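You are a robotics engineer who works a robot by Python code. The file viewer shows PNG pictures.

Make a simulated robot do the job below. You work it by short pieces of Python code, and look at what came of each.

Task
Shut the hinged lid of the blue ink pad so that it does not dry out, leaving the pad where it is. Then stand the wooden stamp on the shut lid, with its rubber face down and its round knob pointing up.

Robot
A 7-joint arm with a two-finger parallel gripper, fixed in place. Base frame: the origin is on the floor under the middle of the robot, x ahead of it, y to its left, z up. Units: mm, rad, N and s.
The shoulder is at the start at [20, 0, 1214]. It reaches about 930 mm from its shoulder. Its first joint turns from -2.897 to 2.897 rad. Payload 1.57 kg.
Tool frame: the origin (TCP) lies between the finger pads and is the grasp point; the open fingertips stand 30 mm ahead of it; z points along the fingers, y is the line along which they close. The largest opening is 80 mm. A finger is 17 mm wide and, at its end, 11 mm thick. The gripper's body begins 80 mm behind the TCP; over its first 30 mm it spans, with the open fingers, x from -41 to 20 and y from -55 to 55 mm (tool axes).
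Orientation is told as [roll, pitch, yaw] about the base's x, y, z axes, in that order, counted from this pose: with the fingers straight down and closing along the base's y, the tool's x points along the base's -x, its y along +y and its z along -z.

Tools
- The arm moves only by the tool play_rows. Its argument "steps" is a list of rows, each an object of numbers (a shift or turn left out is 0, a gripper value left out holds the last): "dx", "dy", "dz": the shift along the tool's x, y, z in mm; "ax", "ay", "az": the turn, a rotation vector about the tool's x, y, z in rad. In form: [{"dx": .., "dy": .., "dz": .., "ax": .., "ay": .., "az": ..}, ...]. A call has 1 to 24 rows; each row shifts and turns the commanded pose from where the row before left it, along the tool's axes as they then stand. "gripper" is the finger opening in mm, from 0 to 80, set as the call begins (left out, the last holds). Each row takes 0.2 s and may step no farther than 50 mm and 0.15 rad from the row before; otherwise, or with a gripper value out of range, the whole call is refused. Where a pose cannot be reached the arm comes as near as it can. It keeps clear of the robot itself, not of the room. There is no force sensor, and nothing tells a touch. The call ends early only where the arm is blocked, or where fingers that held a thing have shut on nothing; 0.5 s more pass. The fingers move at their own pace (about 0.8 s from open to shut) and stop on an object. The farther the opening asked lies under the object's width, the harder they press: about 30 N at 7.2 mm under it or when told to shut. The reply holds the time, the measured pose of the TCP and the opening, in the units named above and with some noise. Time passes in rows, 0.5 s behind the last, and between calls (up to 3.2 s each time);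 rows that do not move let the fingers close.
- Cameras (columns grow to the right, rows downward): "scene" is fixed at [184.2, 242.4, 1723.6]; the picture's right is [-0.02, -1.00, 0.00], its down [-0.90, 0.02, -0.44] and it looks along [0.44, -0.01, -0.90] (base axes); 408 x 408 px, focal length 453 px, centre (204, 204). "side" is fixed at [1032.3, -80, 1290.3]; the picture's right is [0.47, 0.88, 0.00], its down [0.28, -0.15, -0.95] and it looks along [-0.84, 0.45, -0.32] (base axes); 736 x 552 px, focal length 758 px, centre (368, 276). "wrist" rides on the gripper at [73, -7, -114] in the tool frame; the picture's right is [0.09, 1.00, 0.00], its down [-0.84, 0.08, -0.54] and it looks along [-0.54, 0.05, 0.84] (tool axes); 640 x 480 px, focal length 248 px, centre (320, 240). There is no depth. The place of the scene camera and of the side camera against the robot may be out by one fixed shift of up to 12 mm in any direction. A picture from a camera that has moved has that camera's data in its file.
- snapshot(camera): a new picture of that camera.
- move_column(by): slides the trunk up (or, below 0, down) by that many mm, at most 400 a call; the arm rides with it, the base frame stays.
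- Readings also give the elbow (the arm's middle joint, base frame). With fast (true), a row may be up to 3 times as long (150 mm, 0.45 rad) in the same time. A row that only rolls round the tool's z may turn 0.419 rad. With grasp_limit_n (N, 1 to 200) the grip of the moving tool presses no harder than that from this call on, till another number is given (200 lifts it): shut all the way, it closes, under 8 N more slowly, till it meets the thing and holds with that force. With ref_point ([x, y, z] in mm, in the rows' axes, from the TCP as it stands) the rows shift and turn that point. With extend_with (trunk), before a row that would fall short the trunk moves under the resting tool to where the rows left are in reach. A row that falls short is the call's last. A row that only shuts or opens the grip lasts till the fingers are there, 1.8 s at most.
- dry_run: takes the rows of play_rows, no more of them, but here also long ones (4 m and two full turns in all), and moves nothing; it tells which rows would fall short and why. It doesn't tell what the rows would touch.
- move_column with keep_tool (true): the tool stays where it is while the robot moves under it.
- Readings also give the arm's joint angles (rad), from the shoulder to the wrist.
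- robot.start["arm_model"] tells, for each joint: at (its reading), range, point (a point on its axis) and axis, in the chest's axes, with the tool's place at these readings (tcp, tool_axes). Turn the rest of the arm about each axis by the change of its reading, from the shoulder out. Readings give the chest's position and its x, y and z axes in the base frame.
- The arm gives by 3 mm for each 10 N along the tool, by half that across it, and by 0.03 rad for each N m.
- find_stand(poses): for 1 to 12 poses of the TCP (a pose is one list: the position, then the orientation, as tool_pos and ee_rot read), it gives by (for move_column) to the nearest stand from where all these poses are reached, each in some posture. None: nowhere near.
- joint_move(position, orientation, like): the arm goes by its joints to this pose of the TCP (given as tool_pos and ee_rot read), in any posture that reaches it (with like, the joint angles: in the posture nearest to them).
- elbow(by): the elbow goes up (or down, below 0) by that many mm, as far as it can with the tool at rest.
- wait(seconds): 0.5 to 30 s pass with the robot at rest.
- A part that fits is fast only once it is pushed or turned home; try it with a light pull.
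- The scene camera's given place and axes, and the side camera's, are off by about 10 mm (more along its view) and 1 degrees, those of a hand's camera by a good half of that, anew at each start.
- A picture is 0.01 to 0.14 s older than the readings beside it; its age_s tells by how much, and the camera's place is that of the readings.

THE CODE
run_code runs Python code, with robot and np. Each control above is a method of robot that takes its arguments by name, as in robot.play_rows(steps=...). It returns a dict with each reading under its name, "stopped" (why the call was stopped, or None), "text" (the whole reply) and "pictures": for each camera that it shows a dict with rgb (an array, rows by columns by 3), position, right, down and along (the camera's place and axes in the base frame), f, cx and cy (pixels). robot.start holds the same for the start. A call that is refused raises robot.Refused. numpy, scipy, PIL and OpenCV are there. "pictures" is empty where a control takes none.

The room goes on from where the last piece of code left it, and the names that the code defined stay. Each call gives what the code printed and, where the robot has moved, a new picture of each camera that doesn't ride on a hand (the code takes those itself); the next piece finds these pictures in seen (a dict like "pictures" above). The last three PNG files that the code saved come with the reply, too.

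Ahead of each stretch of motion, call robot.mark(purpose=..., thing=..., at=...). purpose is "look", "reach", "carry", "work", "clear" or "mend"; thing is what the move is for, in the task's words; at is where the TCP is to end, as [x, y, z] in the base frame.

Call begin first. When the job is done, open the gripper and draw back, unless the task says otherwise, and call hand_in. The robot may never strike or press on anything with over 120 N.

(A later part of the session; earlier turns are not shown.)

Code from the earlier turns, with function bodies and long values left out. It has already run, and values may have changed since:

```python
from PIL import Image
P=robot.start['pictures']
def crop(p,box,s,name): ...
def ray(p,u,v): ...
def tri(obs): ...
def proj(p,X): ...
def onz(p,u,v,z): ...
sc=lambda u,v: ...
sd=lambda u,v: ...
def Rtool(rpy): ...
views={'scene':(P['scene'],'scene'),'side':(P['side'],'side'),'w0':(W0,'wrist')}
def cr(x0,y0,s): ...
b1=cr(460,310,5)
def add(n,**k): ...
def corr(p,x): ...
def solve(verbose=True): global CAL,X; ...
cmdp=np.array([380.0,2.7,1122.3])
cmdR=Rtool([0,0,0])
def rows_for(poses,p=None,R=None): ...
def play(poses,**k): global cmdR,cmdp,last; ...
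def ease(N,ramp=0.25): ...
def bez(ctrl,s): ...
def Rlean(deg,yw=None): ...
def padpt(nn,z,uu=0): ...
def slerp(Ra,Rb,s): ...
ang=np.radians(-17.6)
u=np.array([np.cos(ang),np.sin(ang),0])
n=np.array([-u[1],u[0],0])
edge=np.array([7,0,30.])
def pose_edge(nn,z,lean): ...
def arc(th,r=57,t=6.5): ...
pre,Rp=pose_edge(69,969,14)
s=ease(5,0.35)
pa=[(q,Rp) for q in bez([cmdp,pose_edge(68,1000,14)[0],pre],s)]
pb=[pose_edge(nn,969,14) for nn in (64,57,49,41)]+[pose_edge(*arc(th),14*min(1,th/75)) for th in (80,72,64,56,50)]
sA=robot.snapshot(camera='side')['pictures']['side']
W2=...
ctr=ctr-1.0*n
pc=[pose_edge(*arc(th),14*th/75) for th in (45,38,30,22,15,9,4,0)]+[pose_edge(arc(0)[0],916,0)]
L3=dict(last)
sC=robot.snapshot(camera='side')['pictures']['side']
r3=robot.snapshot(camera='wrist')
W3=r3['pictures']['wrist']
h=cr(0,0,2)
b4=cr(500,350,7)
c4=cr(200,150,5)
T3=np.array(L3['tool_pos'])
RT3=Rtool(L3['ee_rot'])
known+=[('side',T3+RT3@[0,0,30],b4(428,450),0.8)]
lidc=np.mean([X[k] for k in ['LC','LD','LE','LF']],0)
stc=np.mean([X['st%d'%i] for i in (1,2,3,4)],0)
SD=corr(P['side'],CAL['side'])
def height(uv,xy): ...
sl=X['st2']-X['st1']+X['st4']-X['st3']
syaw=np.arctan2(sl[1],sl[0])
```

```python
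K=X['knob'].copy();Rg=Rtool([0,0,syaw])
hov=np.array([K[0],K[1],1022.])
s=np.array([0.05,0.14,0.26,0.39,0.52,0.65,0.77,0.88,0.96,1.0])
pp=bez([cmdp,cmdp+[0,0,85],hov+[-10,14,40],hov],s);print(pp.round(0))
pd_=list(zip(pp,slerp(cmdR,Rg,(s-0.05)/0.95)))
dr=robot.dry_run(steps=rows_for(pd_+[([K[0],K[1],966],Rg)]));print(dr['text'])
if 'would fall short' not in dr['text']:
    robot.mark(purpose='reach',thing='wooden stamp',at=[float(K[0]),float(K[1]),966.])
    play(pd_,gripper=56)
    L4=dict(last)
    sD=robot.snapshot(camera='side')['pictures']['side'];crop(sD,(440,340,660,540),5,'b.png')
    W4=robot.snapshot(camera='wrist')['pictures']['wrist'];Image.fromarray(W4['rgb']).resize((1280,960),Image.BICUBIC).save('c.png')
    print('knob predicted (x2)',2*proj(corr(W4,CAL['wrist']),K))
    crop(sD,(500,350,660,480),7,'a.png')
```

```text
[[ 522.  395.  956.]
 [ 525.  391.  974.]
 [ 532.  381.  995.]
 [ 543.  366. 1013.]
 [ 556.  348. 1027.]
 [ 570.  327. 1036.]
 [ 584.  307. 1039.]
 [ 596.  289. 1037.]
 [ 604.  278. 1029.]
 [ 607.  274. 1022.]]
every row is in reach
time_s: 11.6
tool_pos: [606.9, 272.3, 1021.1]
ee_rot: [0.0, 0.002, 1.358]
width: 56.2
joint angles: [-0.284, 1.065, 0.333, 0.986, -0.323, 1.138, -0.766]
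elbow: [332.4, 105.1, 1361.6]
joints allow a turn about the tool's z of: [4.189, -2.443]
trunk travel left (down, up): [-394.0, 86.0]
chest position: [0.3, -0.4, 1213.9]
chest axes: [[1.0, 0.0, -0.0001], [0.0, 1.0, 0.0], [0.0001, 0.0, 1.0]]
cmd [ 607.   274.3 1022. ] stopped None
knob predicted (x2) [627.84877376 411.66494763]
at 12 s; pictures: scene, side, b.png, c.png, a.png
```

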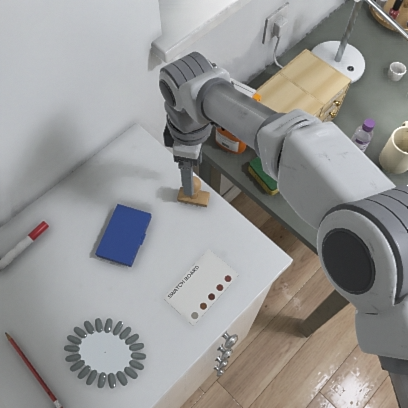

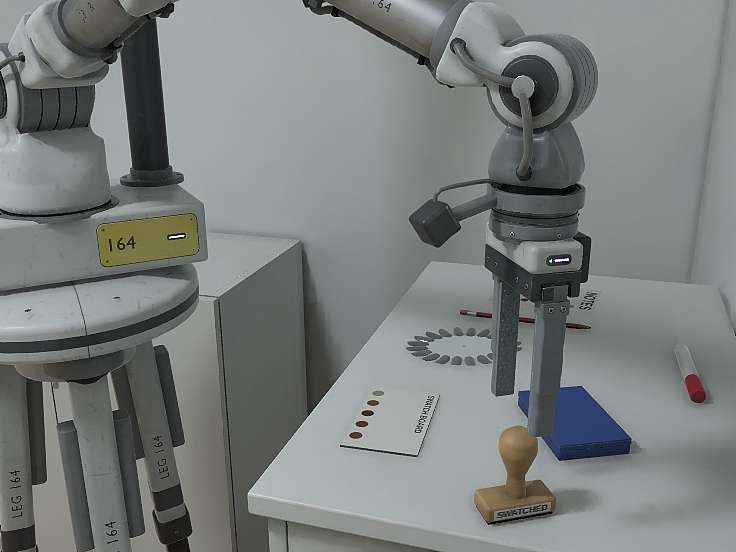

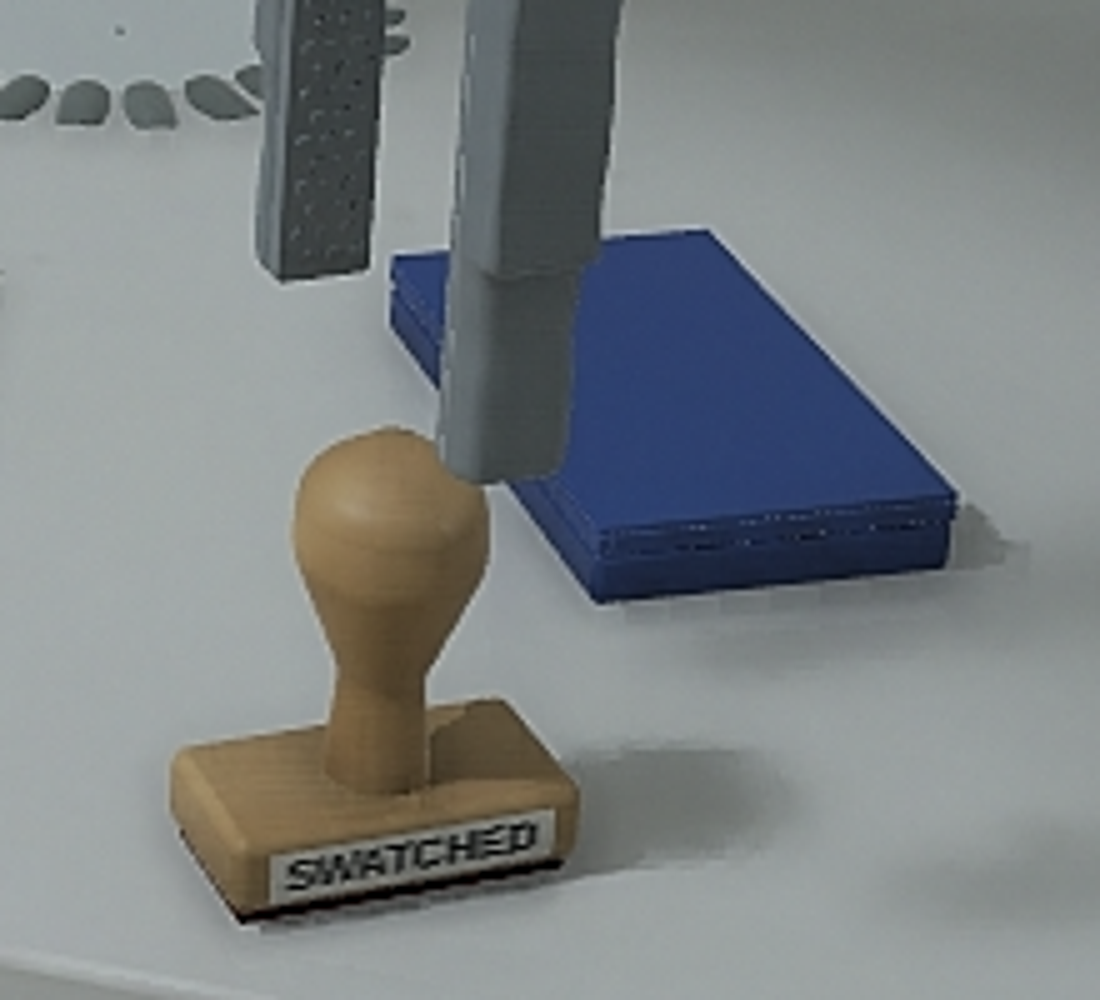

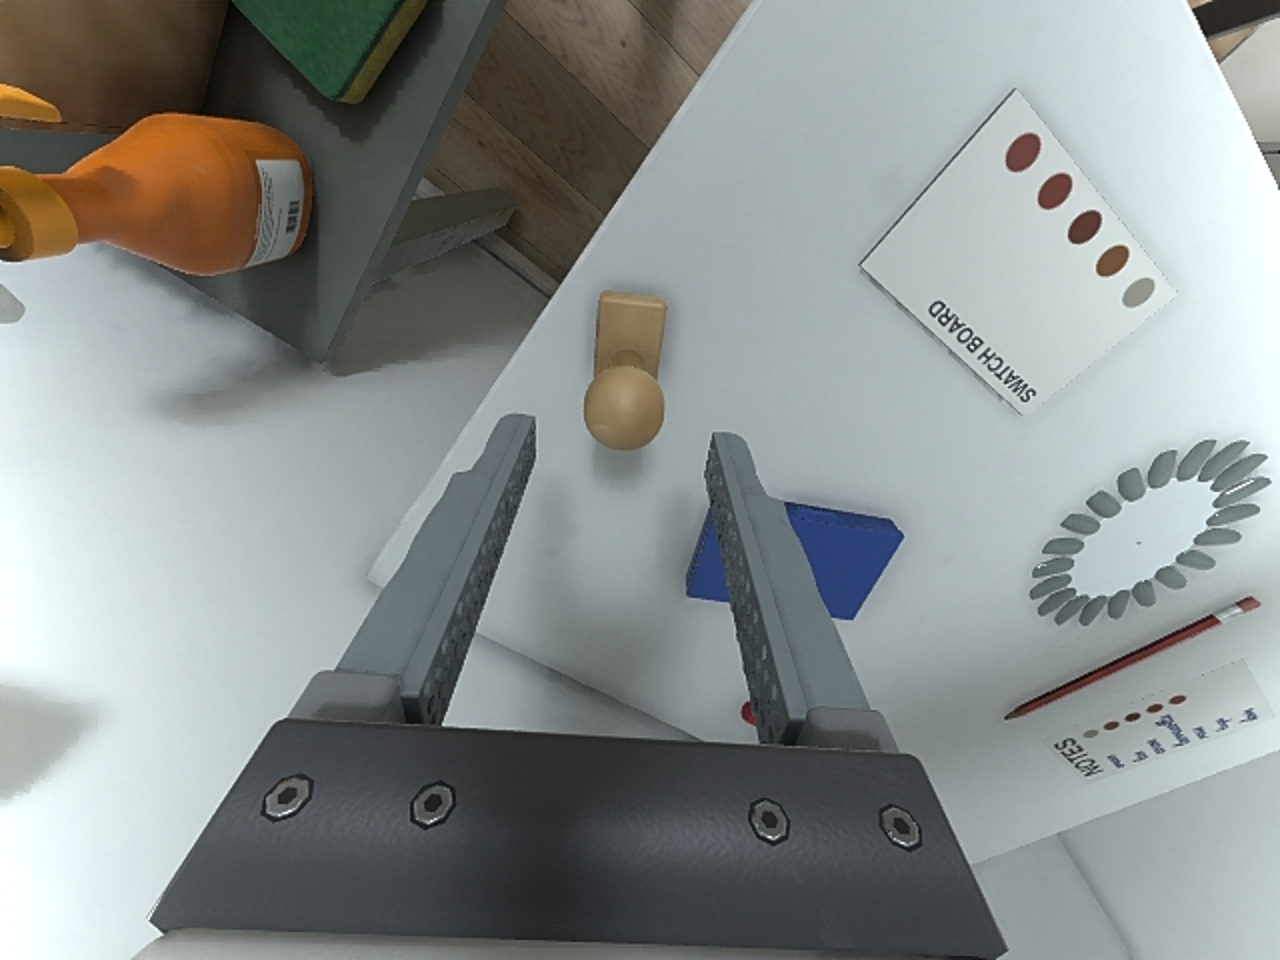

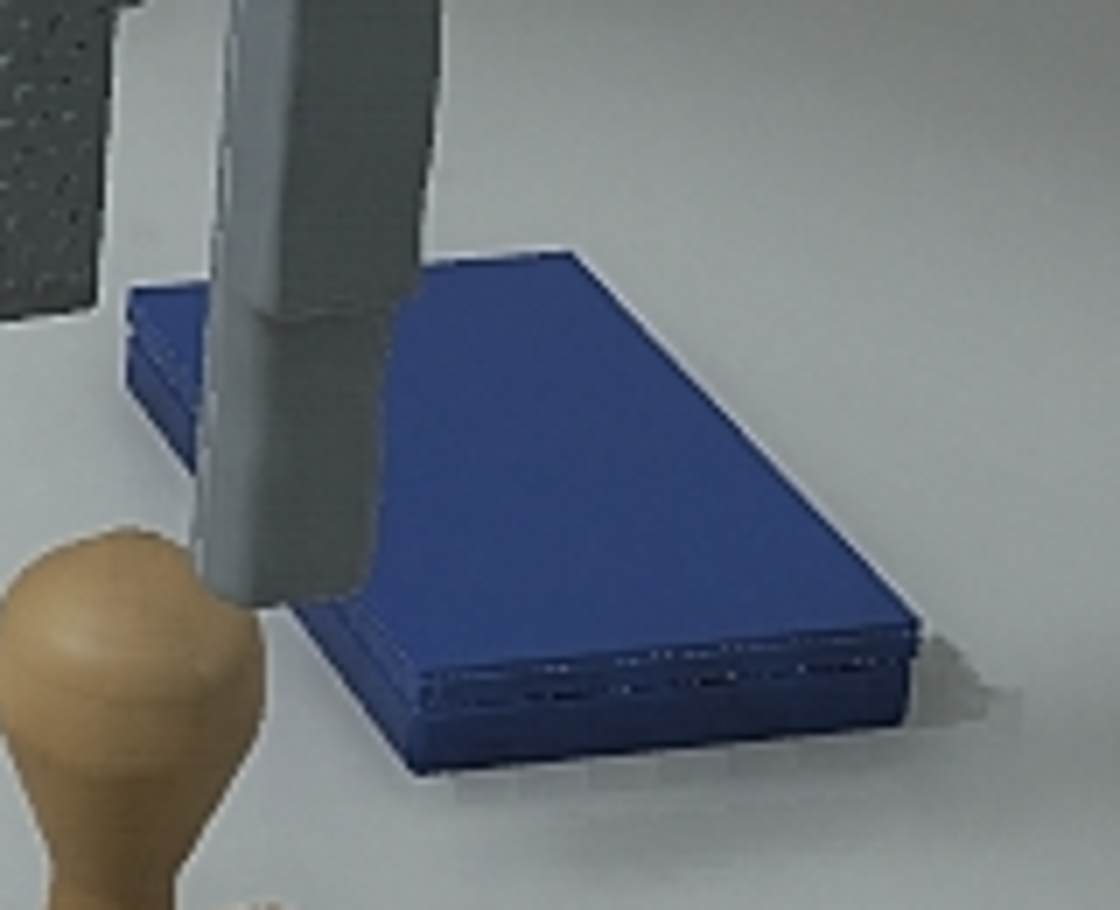

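```python
views['w4']=(W4,'wrist');b5=cr(440,340,5)
add('knob',w4=h(624,409));add('wheel',w4=h(1138.5,542.5));add('pencil',w4=h(1005,717));add('sw1',w4=h(1016,89));add('sw2',w4=h(861,265));add('sw3',w4=h(1026,416))
for i,uv in enumerate([(1023,152),(1055.5,190.5),(1085,227),(1112.5,260.5),(1138.5,292.5)]): add('dot%d'%i,w4=h(*uv))
T4=np.array(L4['tool_pos']);RT4=Rtool(L4['ee_rot'])
known+=[('side',T4+RT4@[0,28.1,30],b5(324,277),0.8)]
solve(False)
K=X['knob'].copy();stc=np.mean([X['st%d'%i] for i in (1,2,3,4)],0);lidc=np.mean([X[k] for k in ['LC','LD','LE','LF']],0)
print(K,stc,lidc,proj(corr(P['side'],CAL['side']),known[-1][1])-known[-1][2])
g=np.array([K[0],K[1]+1.2,967.])
assert np.linalg.norm(g[:2]-cmdp[:2])<5
pe=[(q,Rg) for q in bez([cmdp,[g[0],g[1],1000],g],ease(5,0.35))]
robot.mark(purpose='reach',thing='wooden stamp',at=[float(v) for v in g])
play(pe)
sE=robot.snapshot(camera='side')['pictures']['side'];crop(sE,(440,340,660,540),5,'a.png')
err=np.array(last['tool_pos'])[:2]-K[:2];print('err',err)
if np.linalg.norm(err)<3:
    play([(g,Rg)],gripper=0,grasp_limit_n=20)
    L5=dict(last)
sE=robot.snapshot(camera='side')['pictures']['side'];crop(sE,(440,340,660,540),5,'b.png')
W5=robot.snapshot(camera='wrist')['pictures']['wrist'];Image.fromarray(W5['rgb']).resize((1280,960),Image.BICUBIC).save('c.png')
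```

```text
[608.60264183 273.38575374 963.96300467] [608.12387033 273.77688533 916.73944563] [526.66917672 407.45689602 917.14010691] [-1.77763156  2.67378919]
time_s: 12.9
tool_pos: [609.0, 273.3, 966.8]
ee_rot: [0.0, 0.003, 1.358]
width: 56.2
joint angles: [-0.293, 1.15, 0.318, 0.981, -0.335, 1.058, -0.759]
elbow: [344.1, 110.1, 1332.9]
joints allow a turn about the tool's z of: [4.189, -2.443]
trunk travel left (down, up): [-394.0, 86.0]
chest position: [0.3, -0.4, 1213.9]
chest axes: [[1.0, 0.0, 0.0], [0.0, 1.0, -0.0001], [0.0, 0.0001, 1.0]]
cmd [608.6 274.6 967. ] stopped None
err [ 0.39735817 -0.08575374]
time_s: 14.4
tool_pos: [607.9, 272.5, 966.6]
ee_rot: [0.0, 0.003, 1.358]
width: 30.3
joint angles: [-0.291, 1.148, 0.318, 0.984, -0.337, 1.054, -0.761]
elbow: [345.0, 108.9, 1333.4]
joints allow a turn about the tool's z of: [4.189, -2.443]
trunk travel left (down, up): [-394.0, 86.0]
chest position: [0.3, -0.4, 1213.9]
chest axes: [[1.0, 0.0, 0.0], [0.0, 1.0, 0.0], [0.0, 0.0, 1.0]]
cmd [608.6 274.6 967. ] stopped None
at 14 s; pictures: scene, side, a.png, b.png, c.png
```

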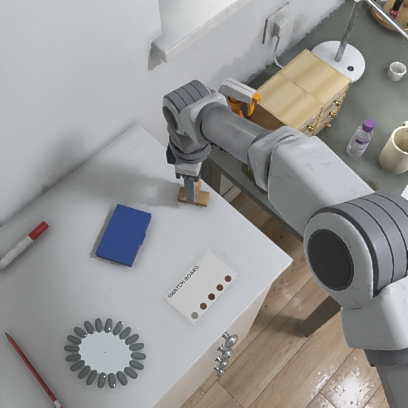

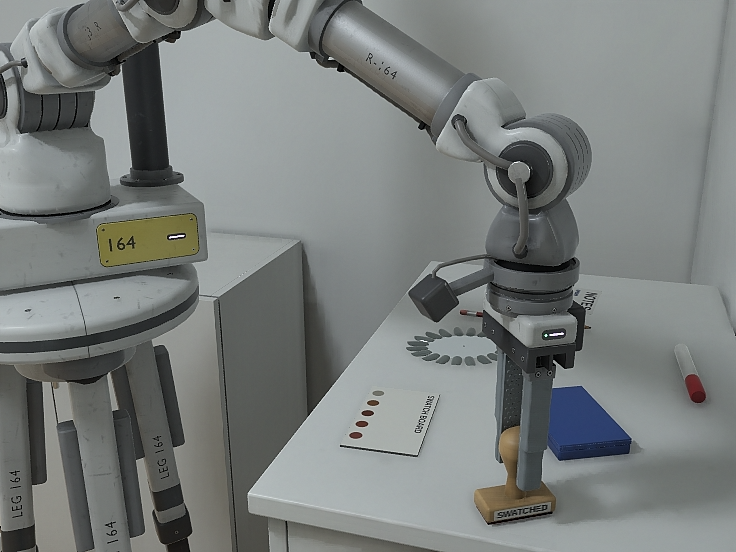

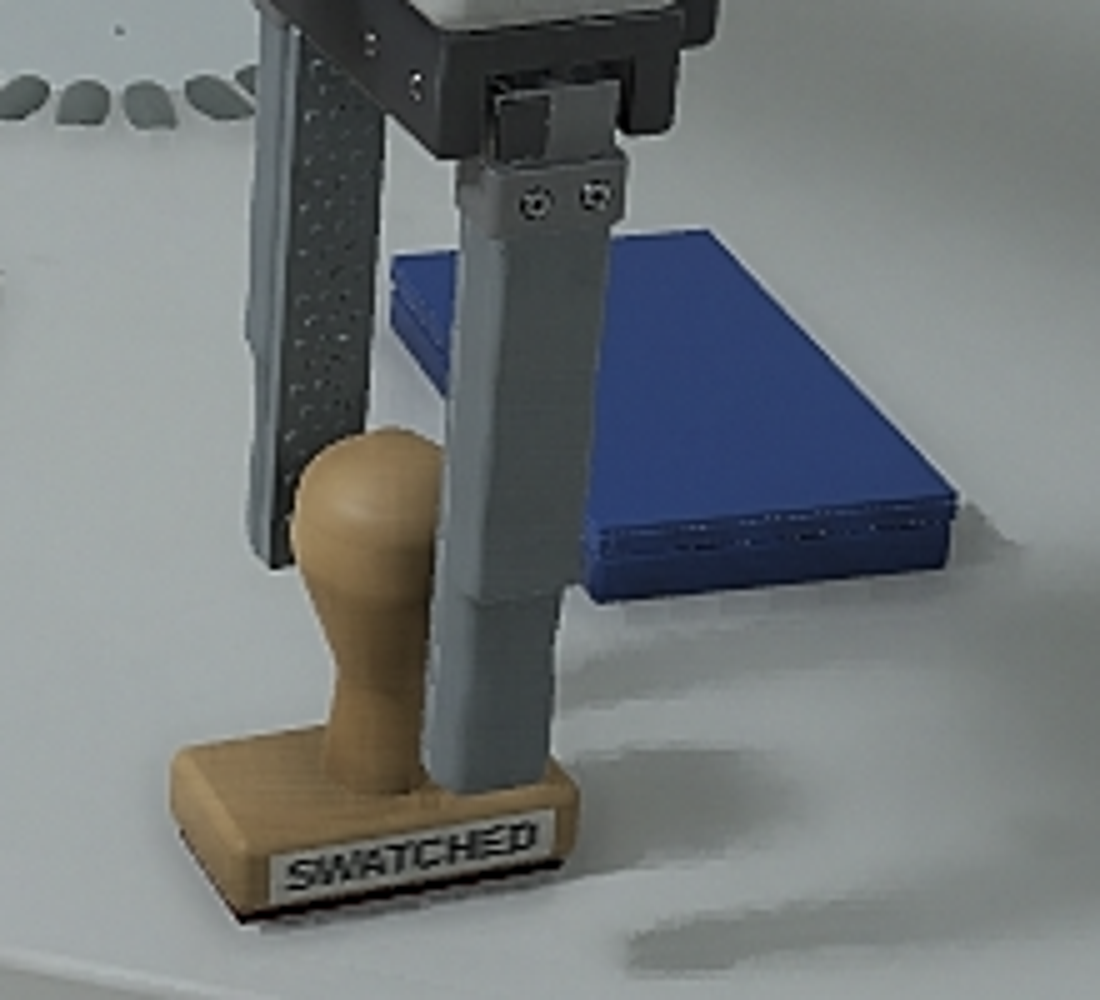

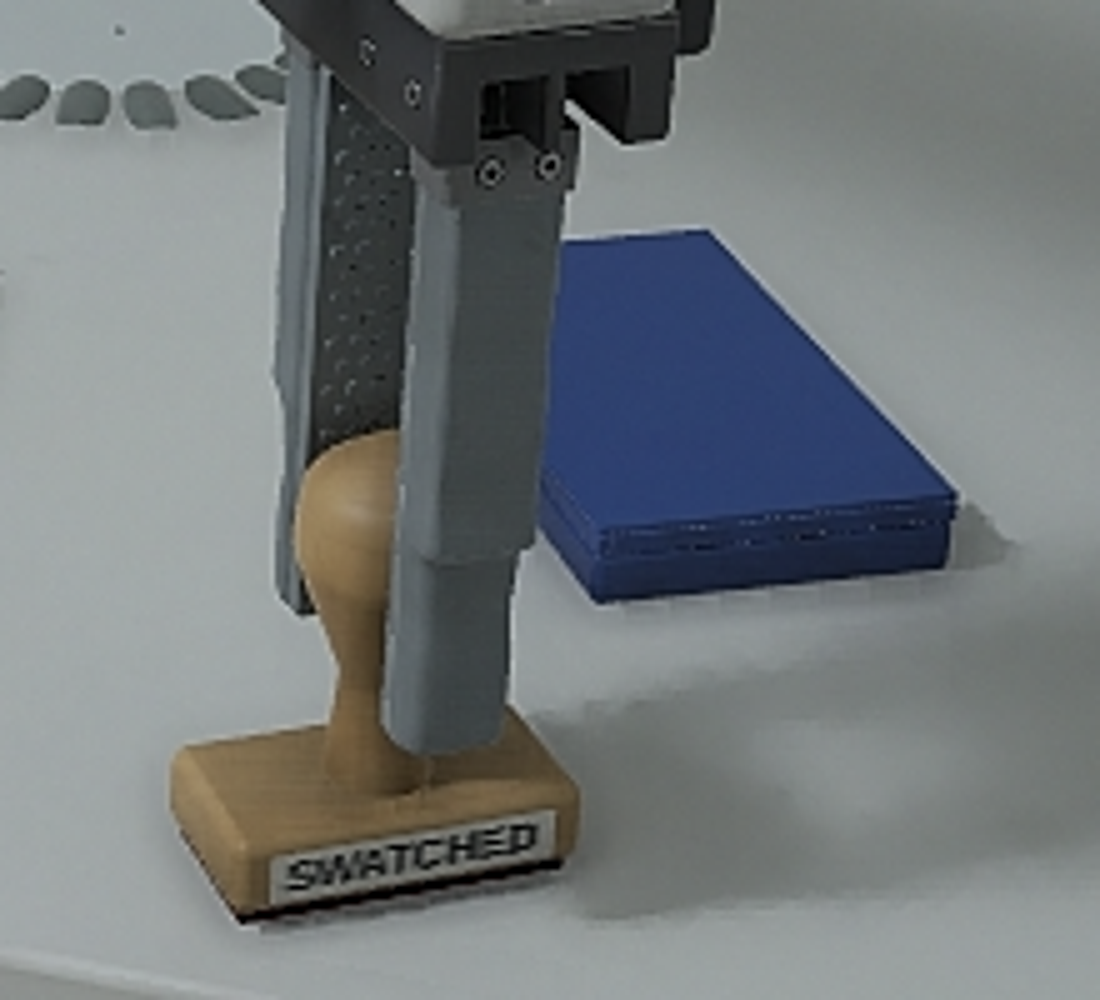

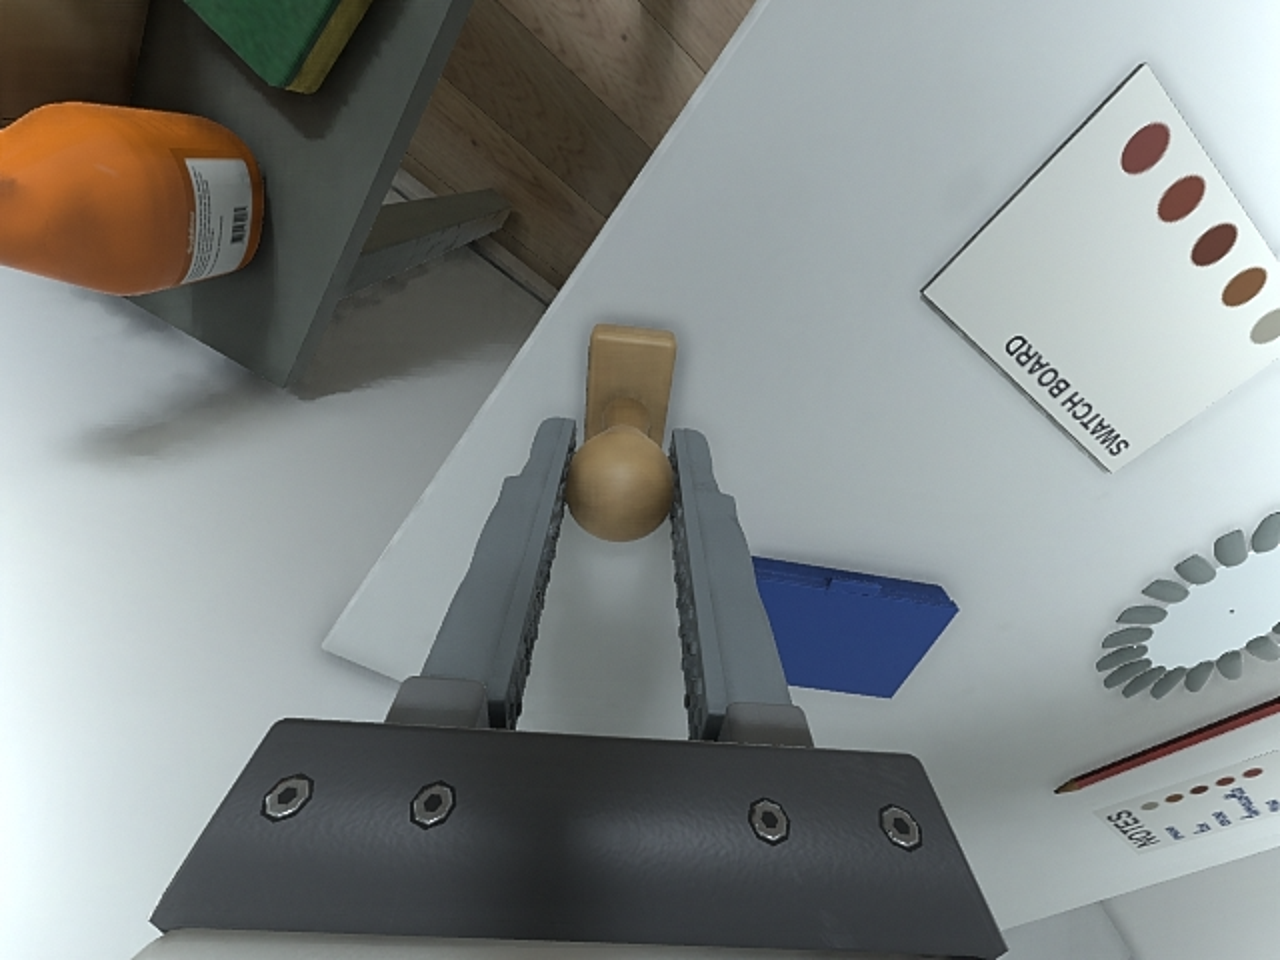

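```python
place=np.array([527.4,407.2,967+15.3]);Rpl=Rtool([0,0,np.radians(72.2)])
ab=place+[0,0,10]
s=ease(10,0.3)
pp=bez([cmdp,cmdp+[0,0,70],ab+[0,0,45],ab],s);print(pp.round(0))
robot.mark(purpose='carry',thing='wooden stamp',at=[float(v) for v in place])
play(list(zip(pp,slerp(cmdR,Rpl,s))))
sF=robot.snapshot(camera='side')['pictures']['side'];crop(sF,(500,330,660,480),7,'b.png')
W6=robot.snapshot(camera='wrist')['pictures']['wrist'];crop(W6,(200,130,440,300),5,'c.png')
scF=robot.snapshot(camera='scene')['pictures']['scene'];crop(scF,(70,180,170,280),9,'a.png')
```

```text
[[ 608.  275.  972.]
 [ 607.  278.  985.]
 [ 599.  291. 1003.]
 [ 586.  312. 1016.]
 [ 572.  335. 1022.]
 [ 557.  359. 1023.]
 [ 543.  382. 1019.]
 [ 532.  400. 1008.]
 [ 528.  407.  997.]
 [ 527.  407.  992.]]
time_s: 16.8
tool_pos: [527.8, 405.7, 994.3]
ee_rot: [0.001, -0.002, 1.261]
width: 30.3
joint angles: [-0.541, 1.107, 0.3, 0.981, -0.302, 1.089, -0.44]
elbow: [301.6, 179.3, 1346.7]
joints allow a turn about the tool's z of: [3.84, -2.793]
trunk travel left (down, up): [-394.0, 86.0]
chest position: [0.3, -0.3, 1213.9]
chest axes: [[1.0, 0.0, -0.0001], [0.0, 1.0, -0.0001], [0.0001, 0.0001, 1.0]]
cmd [527.4 407.2 992.3] stopped None
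at 17 s; pictures: scene, side, b.png, c.png, a.png
```

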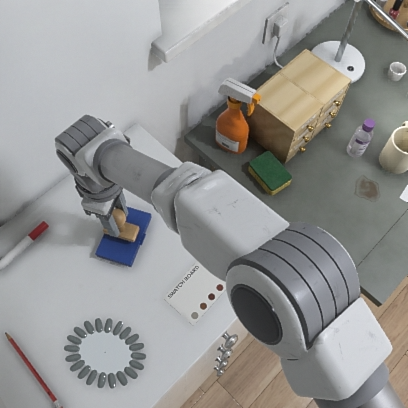

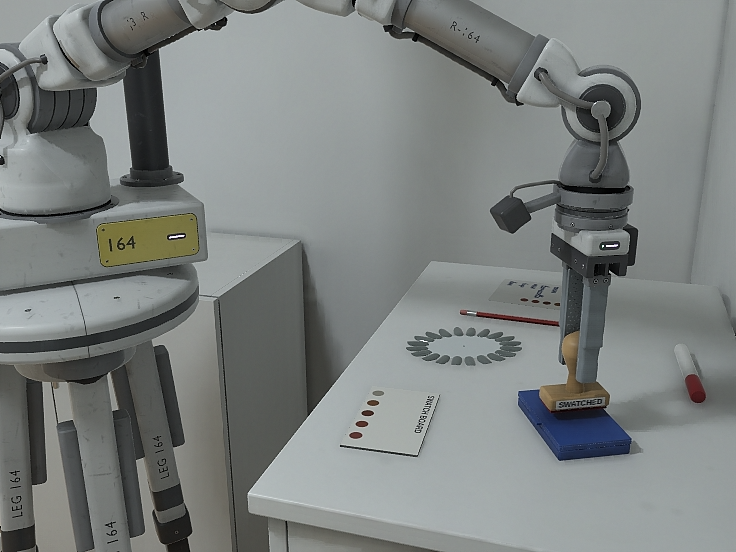

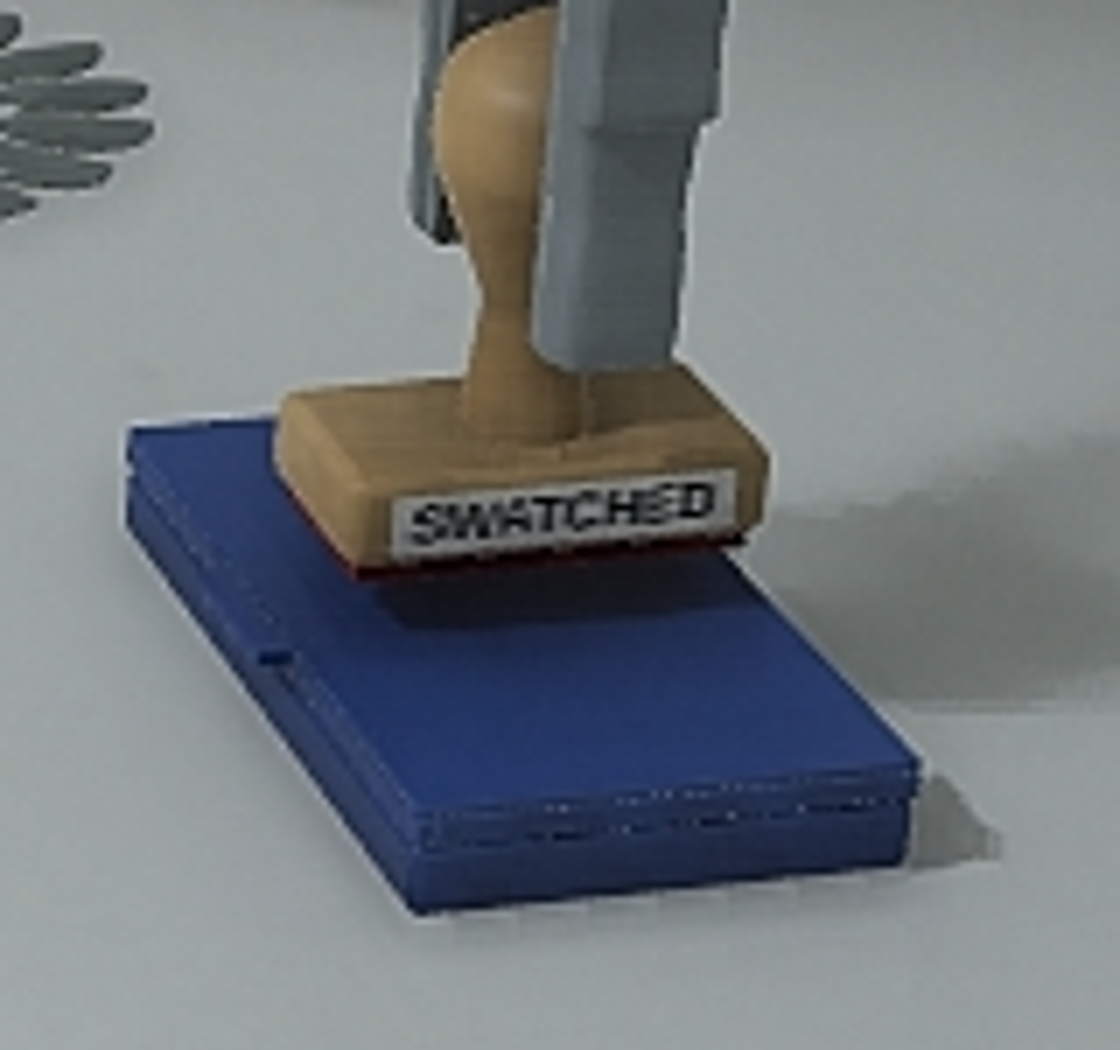

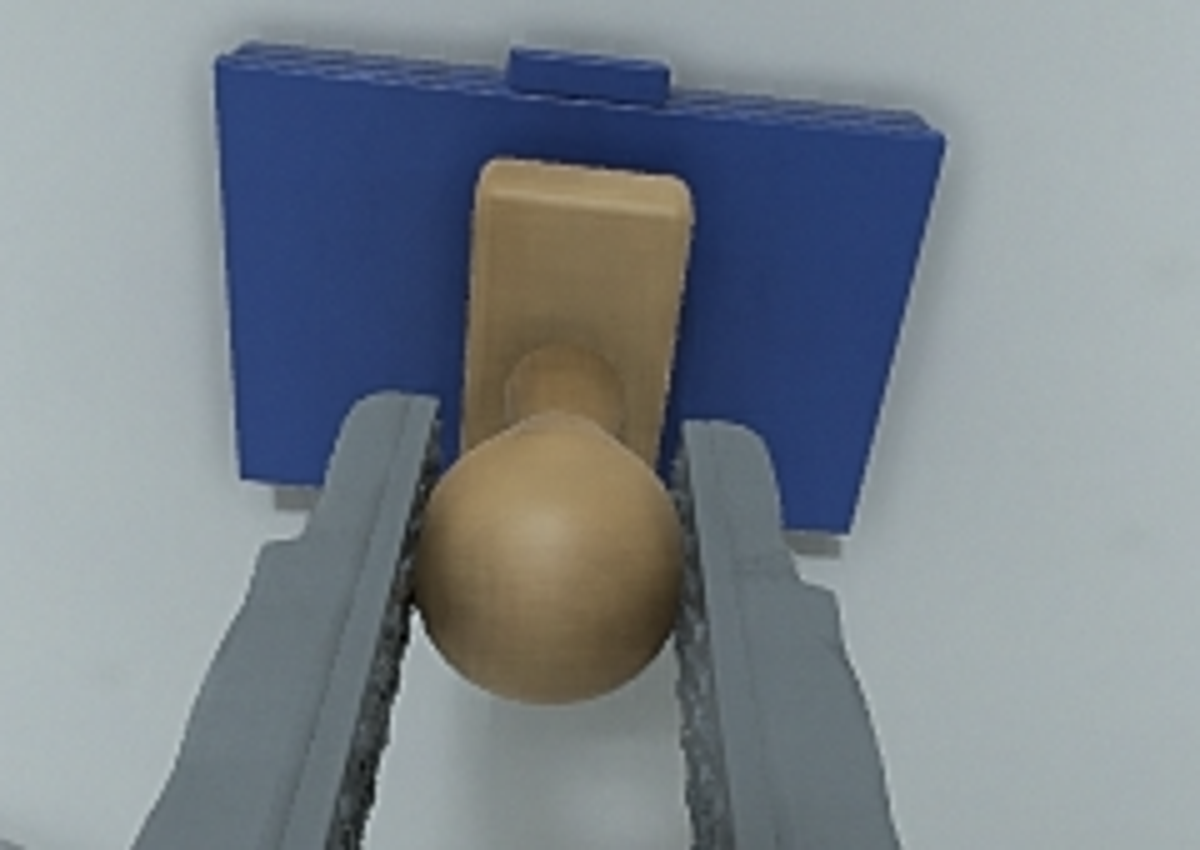

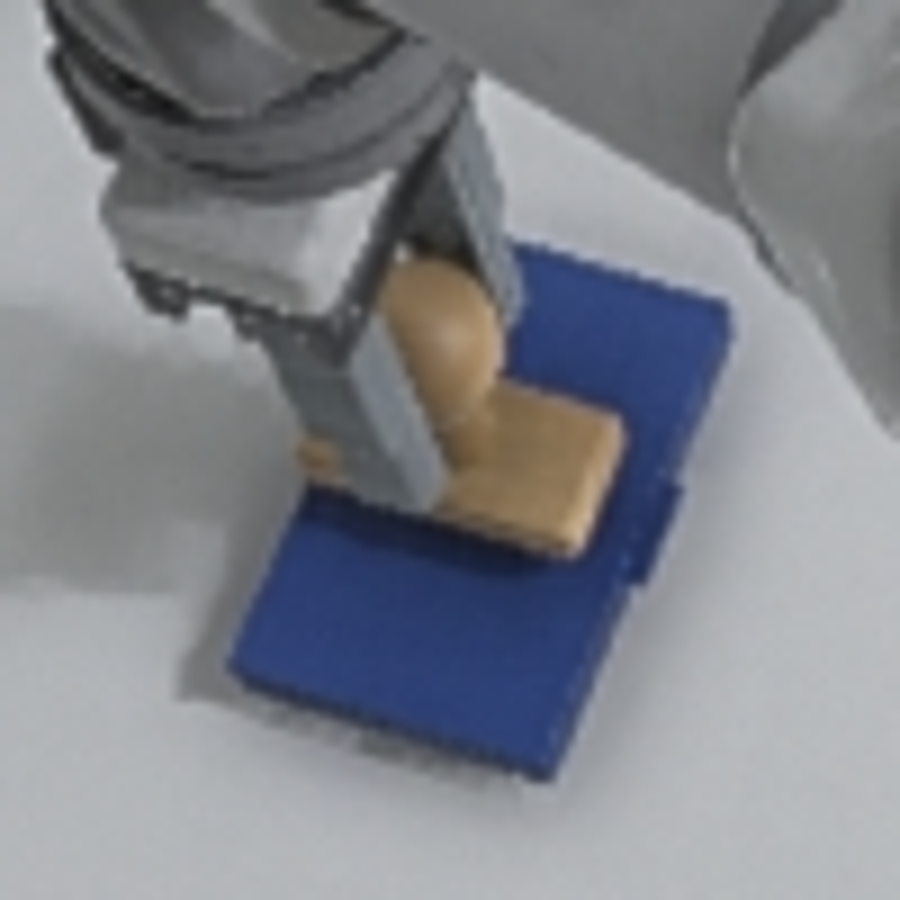

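```python
SD=corr(P['side'],CAL['side']);b6=cr(500,330,7)
lc=np.mean([onz(SD,*b6(*uv),917.2) for uv in [(130,429),(417,814),(920,761),(572,391)]],0)
qs=[onz(SD,*b6(*uv),929.6)-lc for uv in [(355,580),(746,545)]]
print([(round(q@u,1),round(q@n,1)) for q in qs])
dn=np.clip(np.mean([q@n for q in qs]),-3,3);print(dn)
tgt=cmdp-dn*n;tgt[2]=979.8
robot.mark(purpose='carry',thing='wooden stamp',at=[float(v) for v in tgt])
play([(q,Rpl) for q in bez([cmdp,tgt+[0,0,8],tgt],[0.35,0.68,0.88,1])])
sF=robot.snapshot(camera='side')['pictures']['side'];crop(sF,(500,330,660,480),7,'b.png')
W7=robot.snapshot(camera='wrist')['pictures']['wrist'];crop(W7,(200,130,440,300),5,'c.png')
```

```text
[(np.float64(15.9), np.float64(-29.5)), (np.float64(16.0), np.float64(28.1))]
-0.7095394581150529
time_s: 17.9
tool_pos: [528.6, 407.2, 983.5]
ee_rot: [-0.002, -0.004, 1.262]
width: 30.3
joint angles: [-0.545, 1.124, 0.297, 0.974, -0.305, 1.077, -0.438]
elbow: [304.2, 184.5, 1339.7]
joints allow a turn about the tool's z of: [3.84, -2.793]
trunk travel left (down, up): [-394.0, 86.0]
chest position: [-0.2, -0.3, 1213.8]
chest axes: [[1.0, 0.0, 0.0006], [0.0, 1.0, 0.0005], [-0.0006, -0.0005, 1.0]]
cmd [527.6 407.9 979.8] stopped None
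at 18 s; pictures: scene, side, b.png, c.png
```

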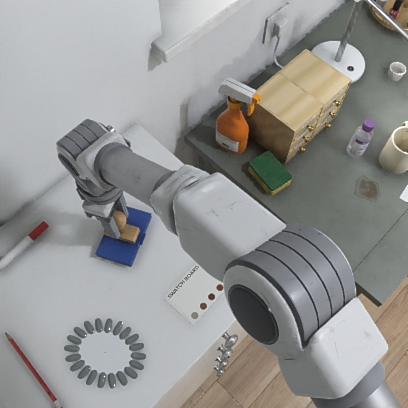

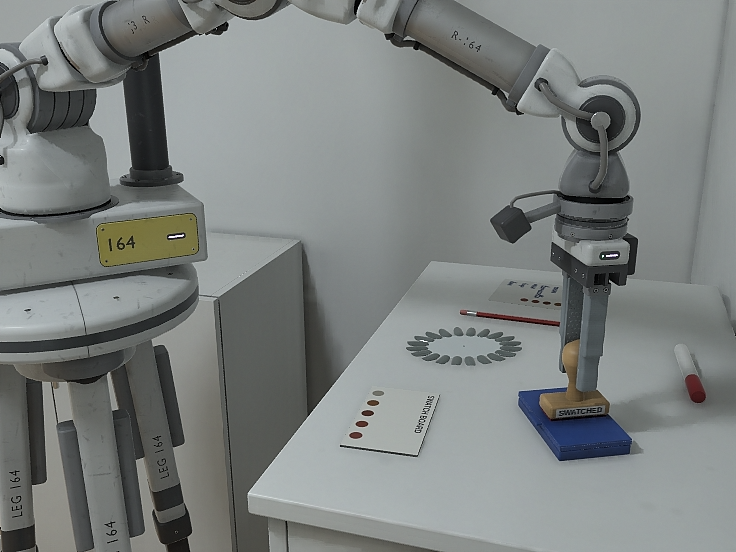

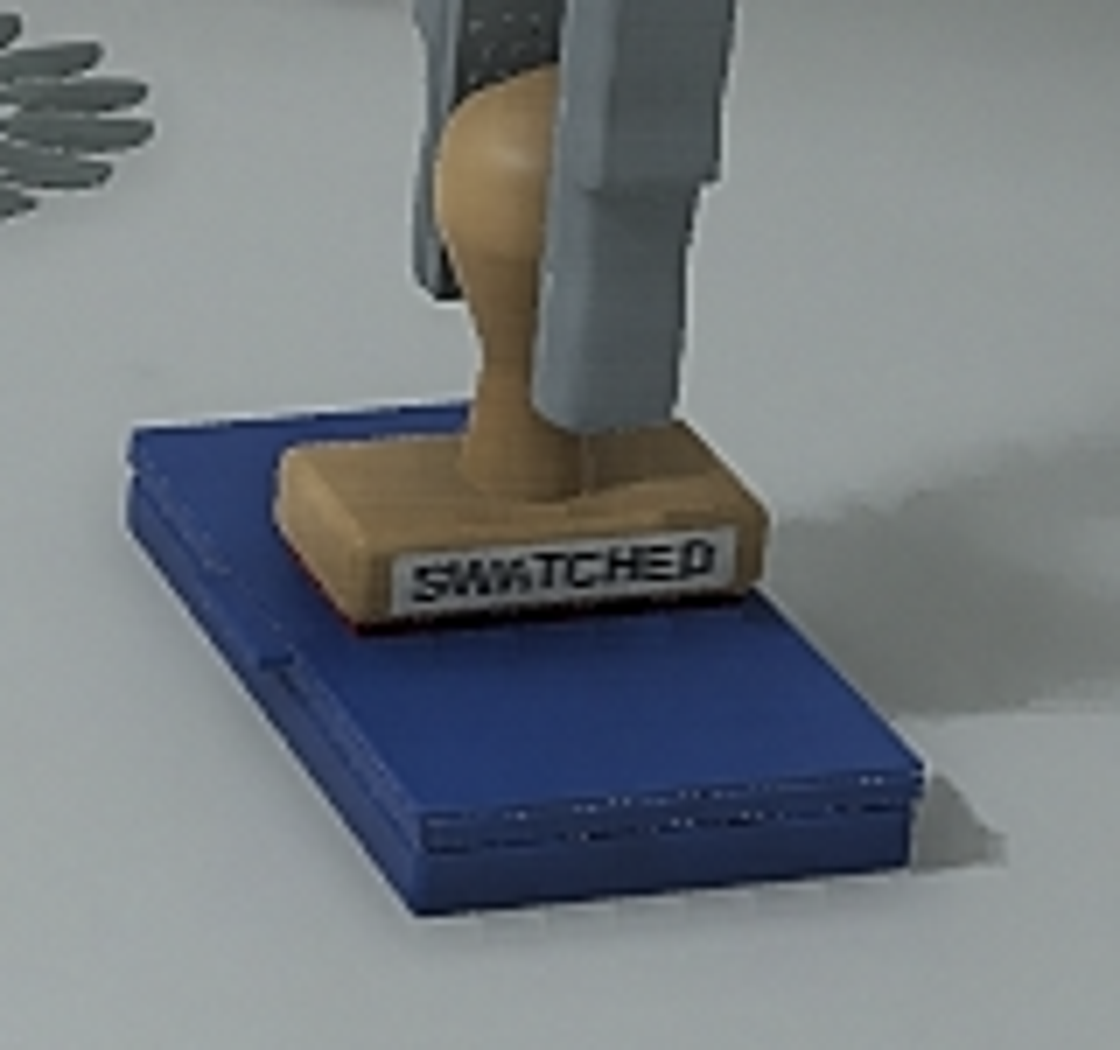

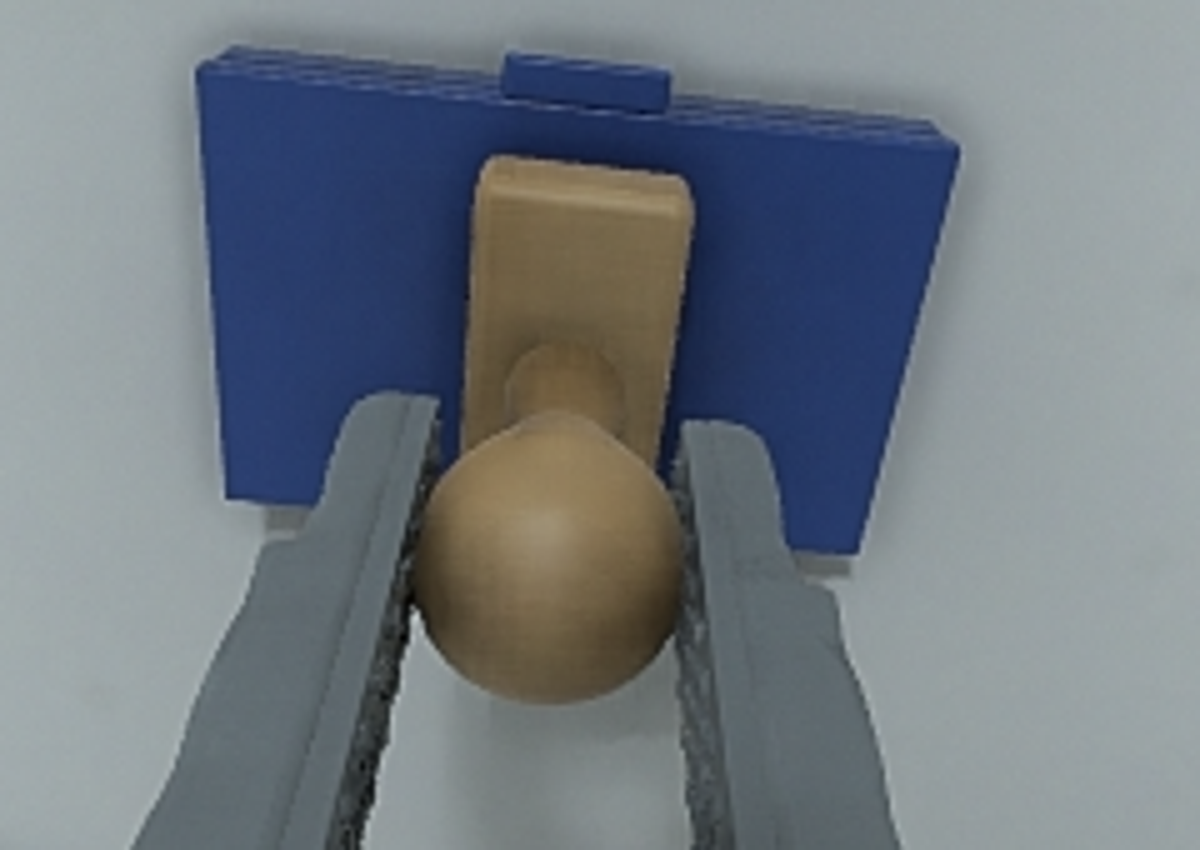

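```python
end=np.array([490,330,1110.])
pp=bez([cmdp,cmdp+[0,0,90],cmdp+[0,0,128],end],ease(8,0.35));print(pp.round(0))
robot.mark(purpose='clear',thing='wooden stamp',at=[float(v) for v in end])
play([(cmdp.copy(),Rpl)],gripper=66)
if last['width']>55:
    play([(q,Rpl) for q in pp])
sG=robot.snapshot(camera='side')['pictures']['side'];crop(sG,(500,330,660,480),7,'b.png')
W8=robot.snapshot(camera='wrist')['pictures']['wrist'];crop(W8,(220,150,420,320),5,'c.png')
scG=robot.snapshot(camera='scene')['pictures']['scene'];crop(scG,(70,180,170,280),9,'a.png')
```

```text
[[ 528.  408.  986.]
 [ 528.  408. 1005.]
 [ 527.  407. 1037.]
 [ 524.  401. 1072.]
 [ 514.  380. 1099.]
 [ 501.  353. 1108.]
 [ 493.  336. 1110.]
 [ 490.  330. 1110.]]
time_s: 18.7
tool_pos: [527.3, 407.3, 979.2]
ee_rot: [-0.001, -0.003, 1.262]
width: 66.1
joint angles: [-0.543, 1.126, 0.295, 0.983, -0.305, 1.068, -0.438]
elbow: [305.2, 185.0, 1336.0]
joints allow a turn about the tool's z of: [3.84, -2.793]
trunk travel left (down, up): [-394.0, 86.0]
chest position: [-0.7, -0.7, 1213.4]
chest axes: [[1.0, 0.0, 0.0], [0.0, 1.0, 0.0], [0.0, 0.0, 1.0]]
cmd [527.6 407.9 979.8] stopped None
time_s: 20.8
tool_pos: [489.1, 329.8, 1110.5]
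ee_rot: [-0.001, -0.004, 1.262]
width: 66.1
joint angles: [-0.384, 0.726, 0.368, 1.37, -0.272, 1.091, -0.468]
elbow: [258.7, 108.8, 1462.9]
joints allow a turn about the tool's z of: [4.189, -2.967]
trunk travel left (down, up): [-394.0, 86.0]
chest position: [-0.7, -0.7, 1213.3]
chest axes: [[1.0, 0.0, 0.0], [0.0, 1.0, 0.0], [0.0, 0.0, 1.0]]
cmd [ 490.  330. 1110.] stopped None
at 21 s; pictures: scene, side, b.png, c.png, a.png
```

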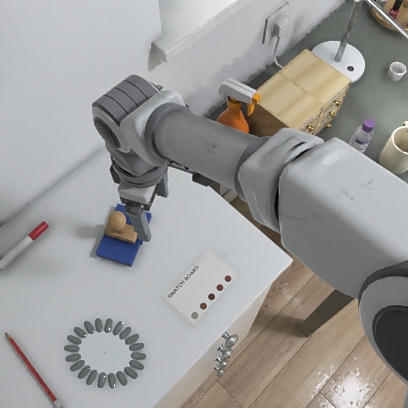

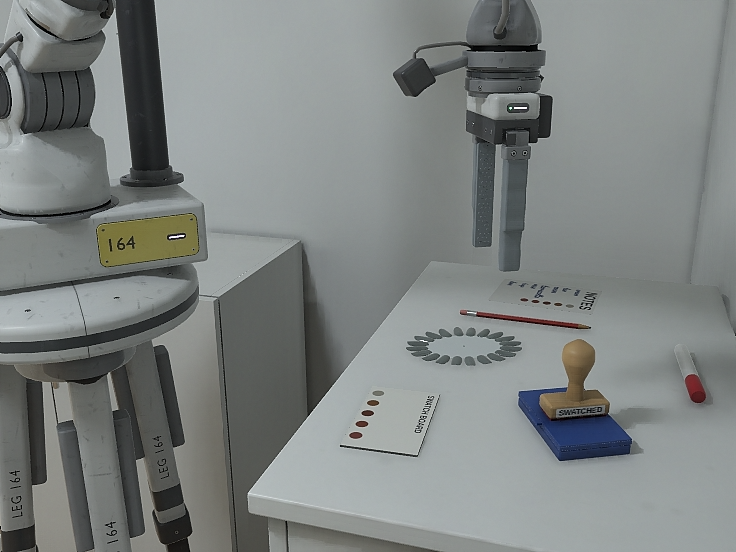

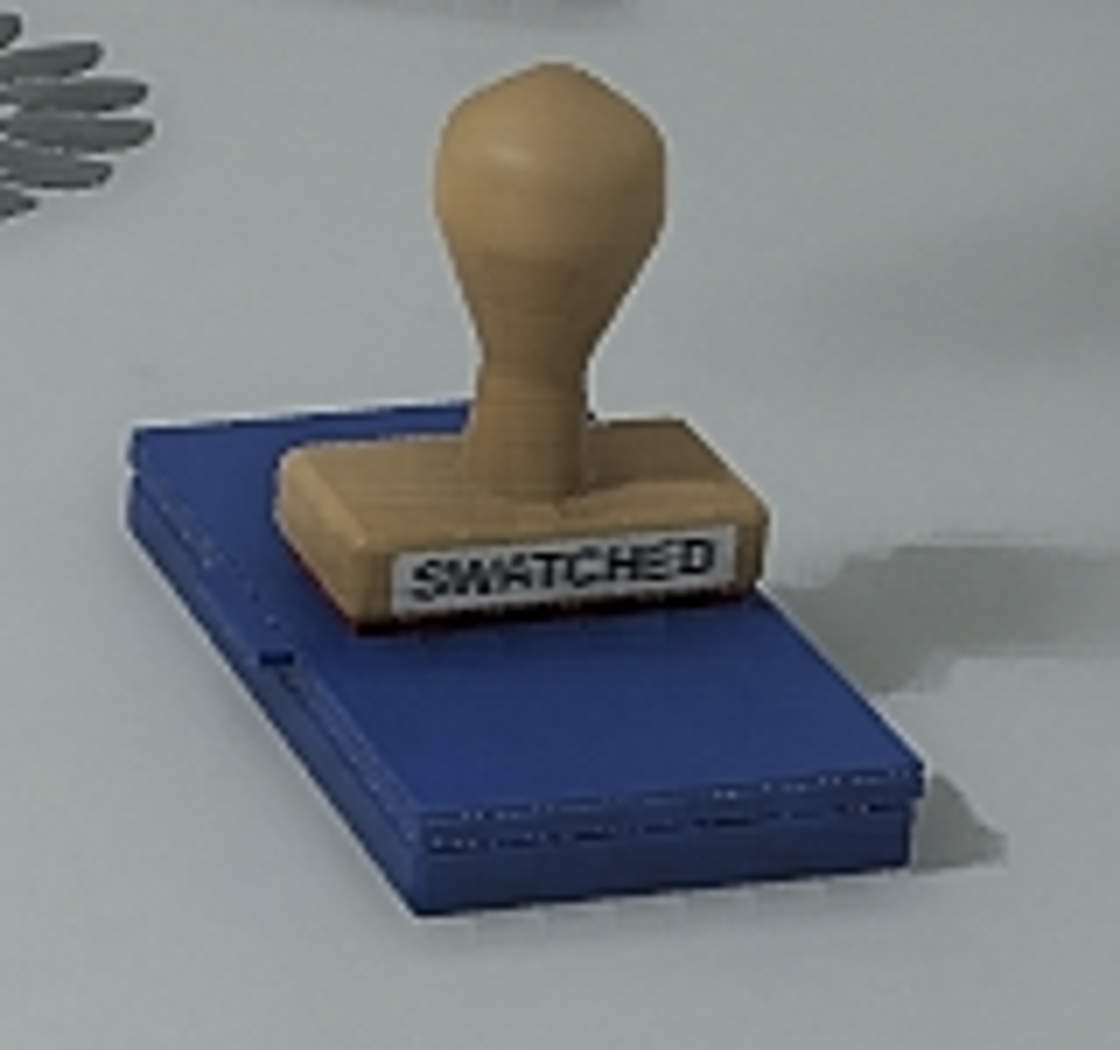

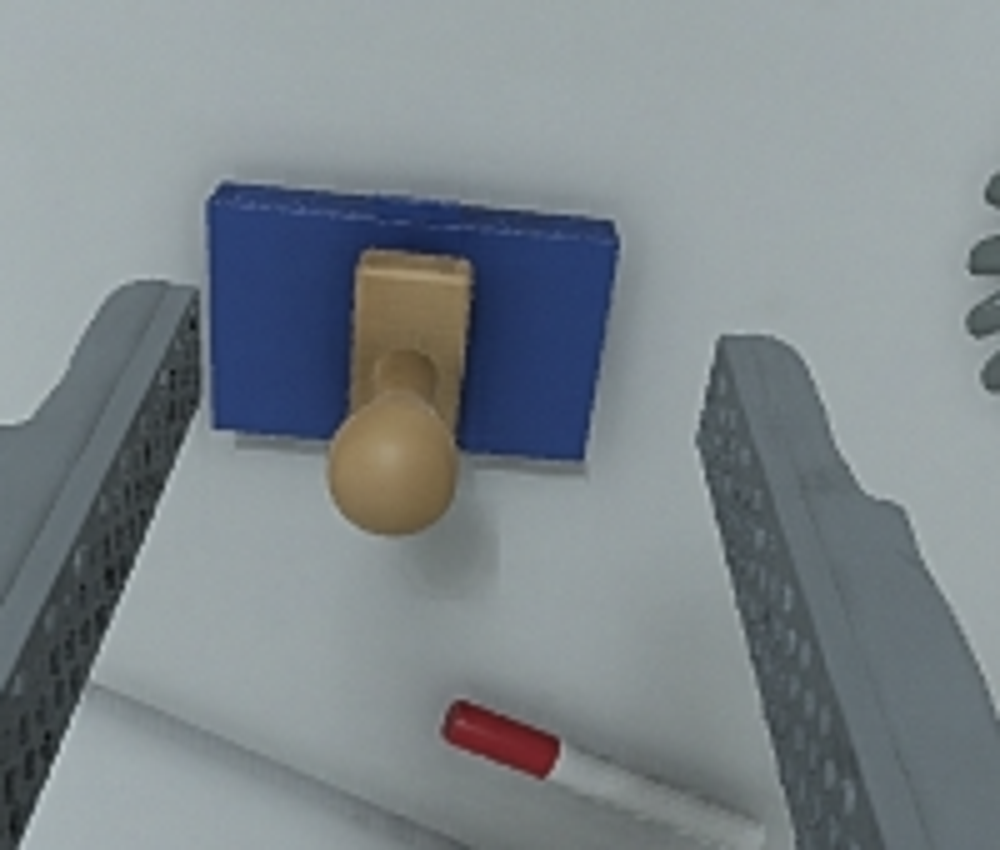

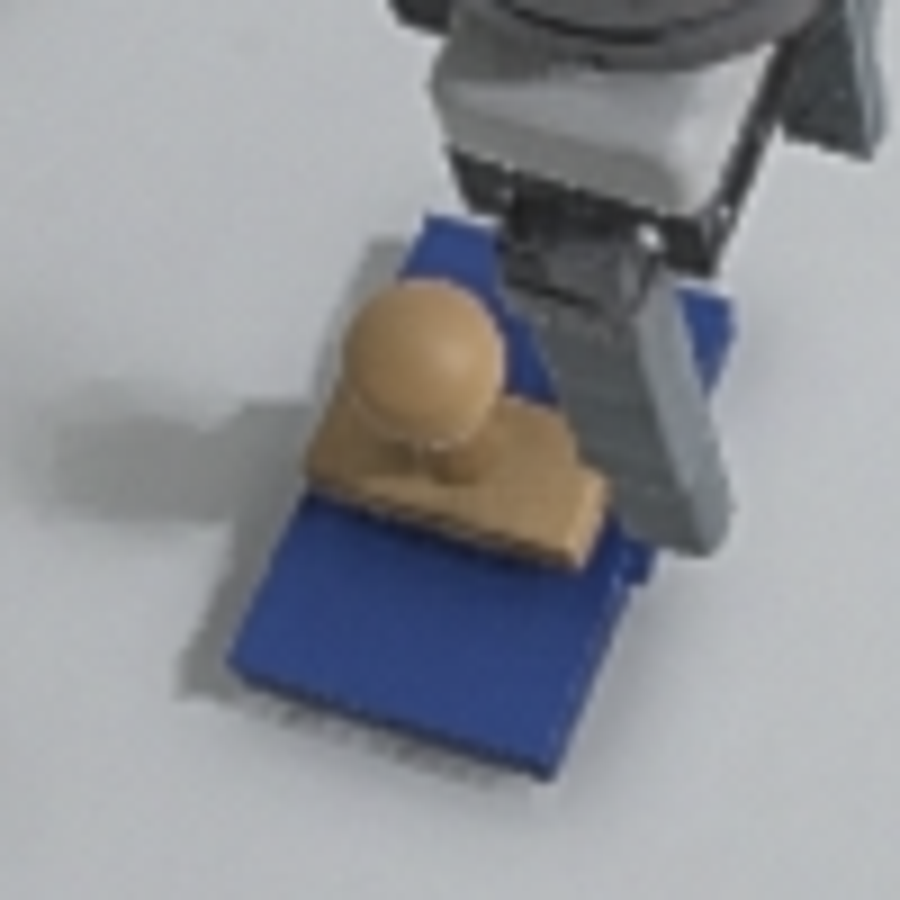

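Request:
hand_in()

```text
Handed in.
```

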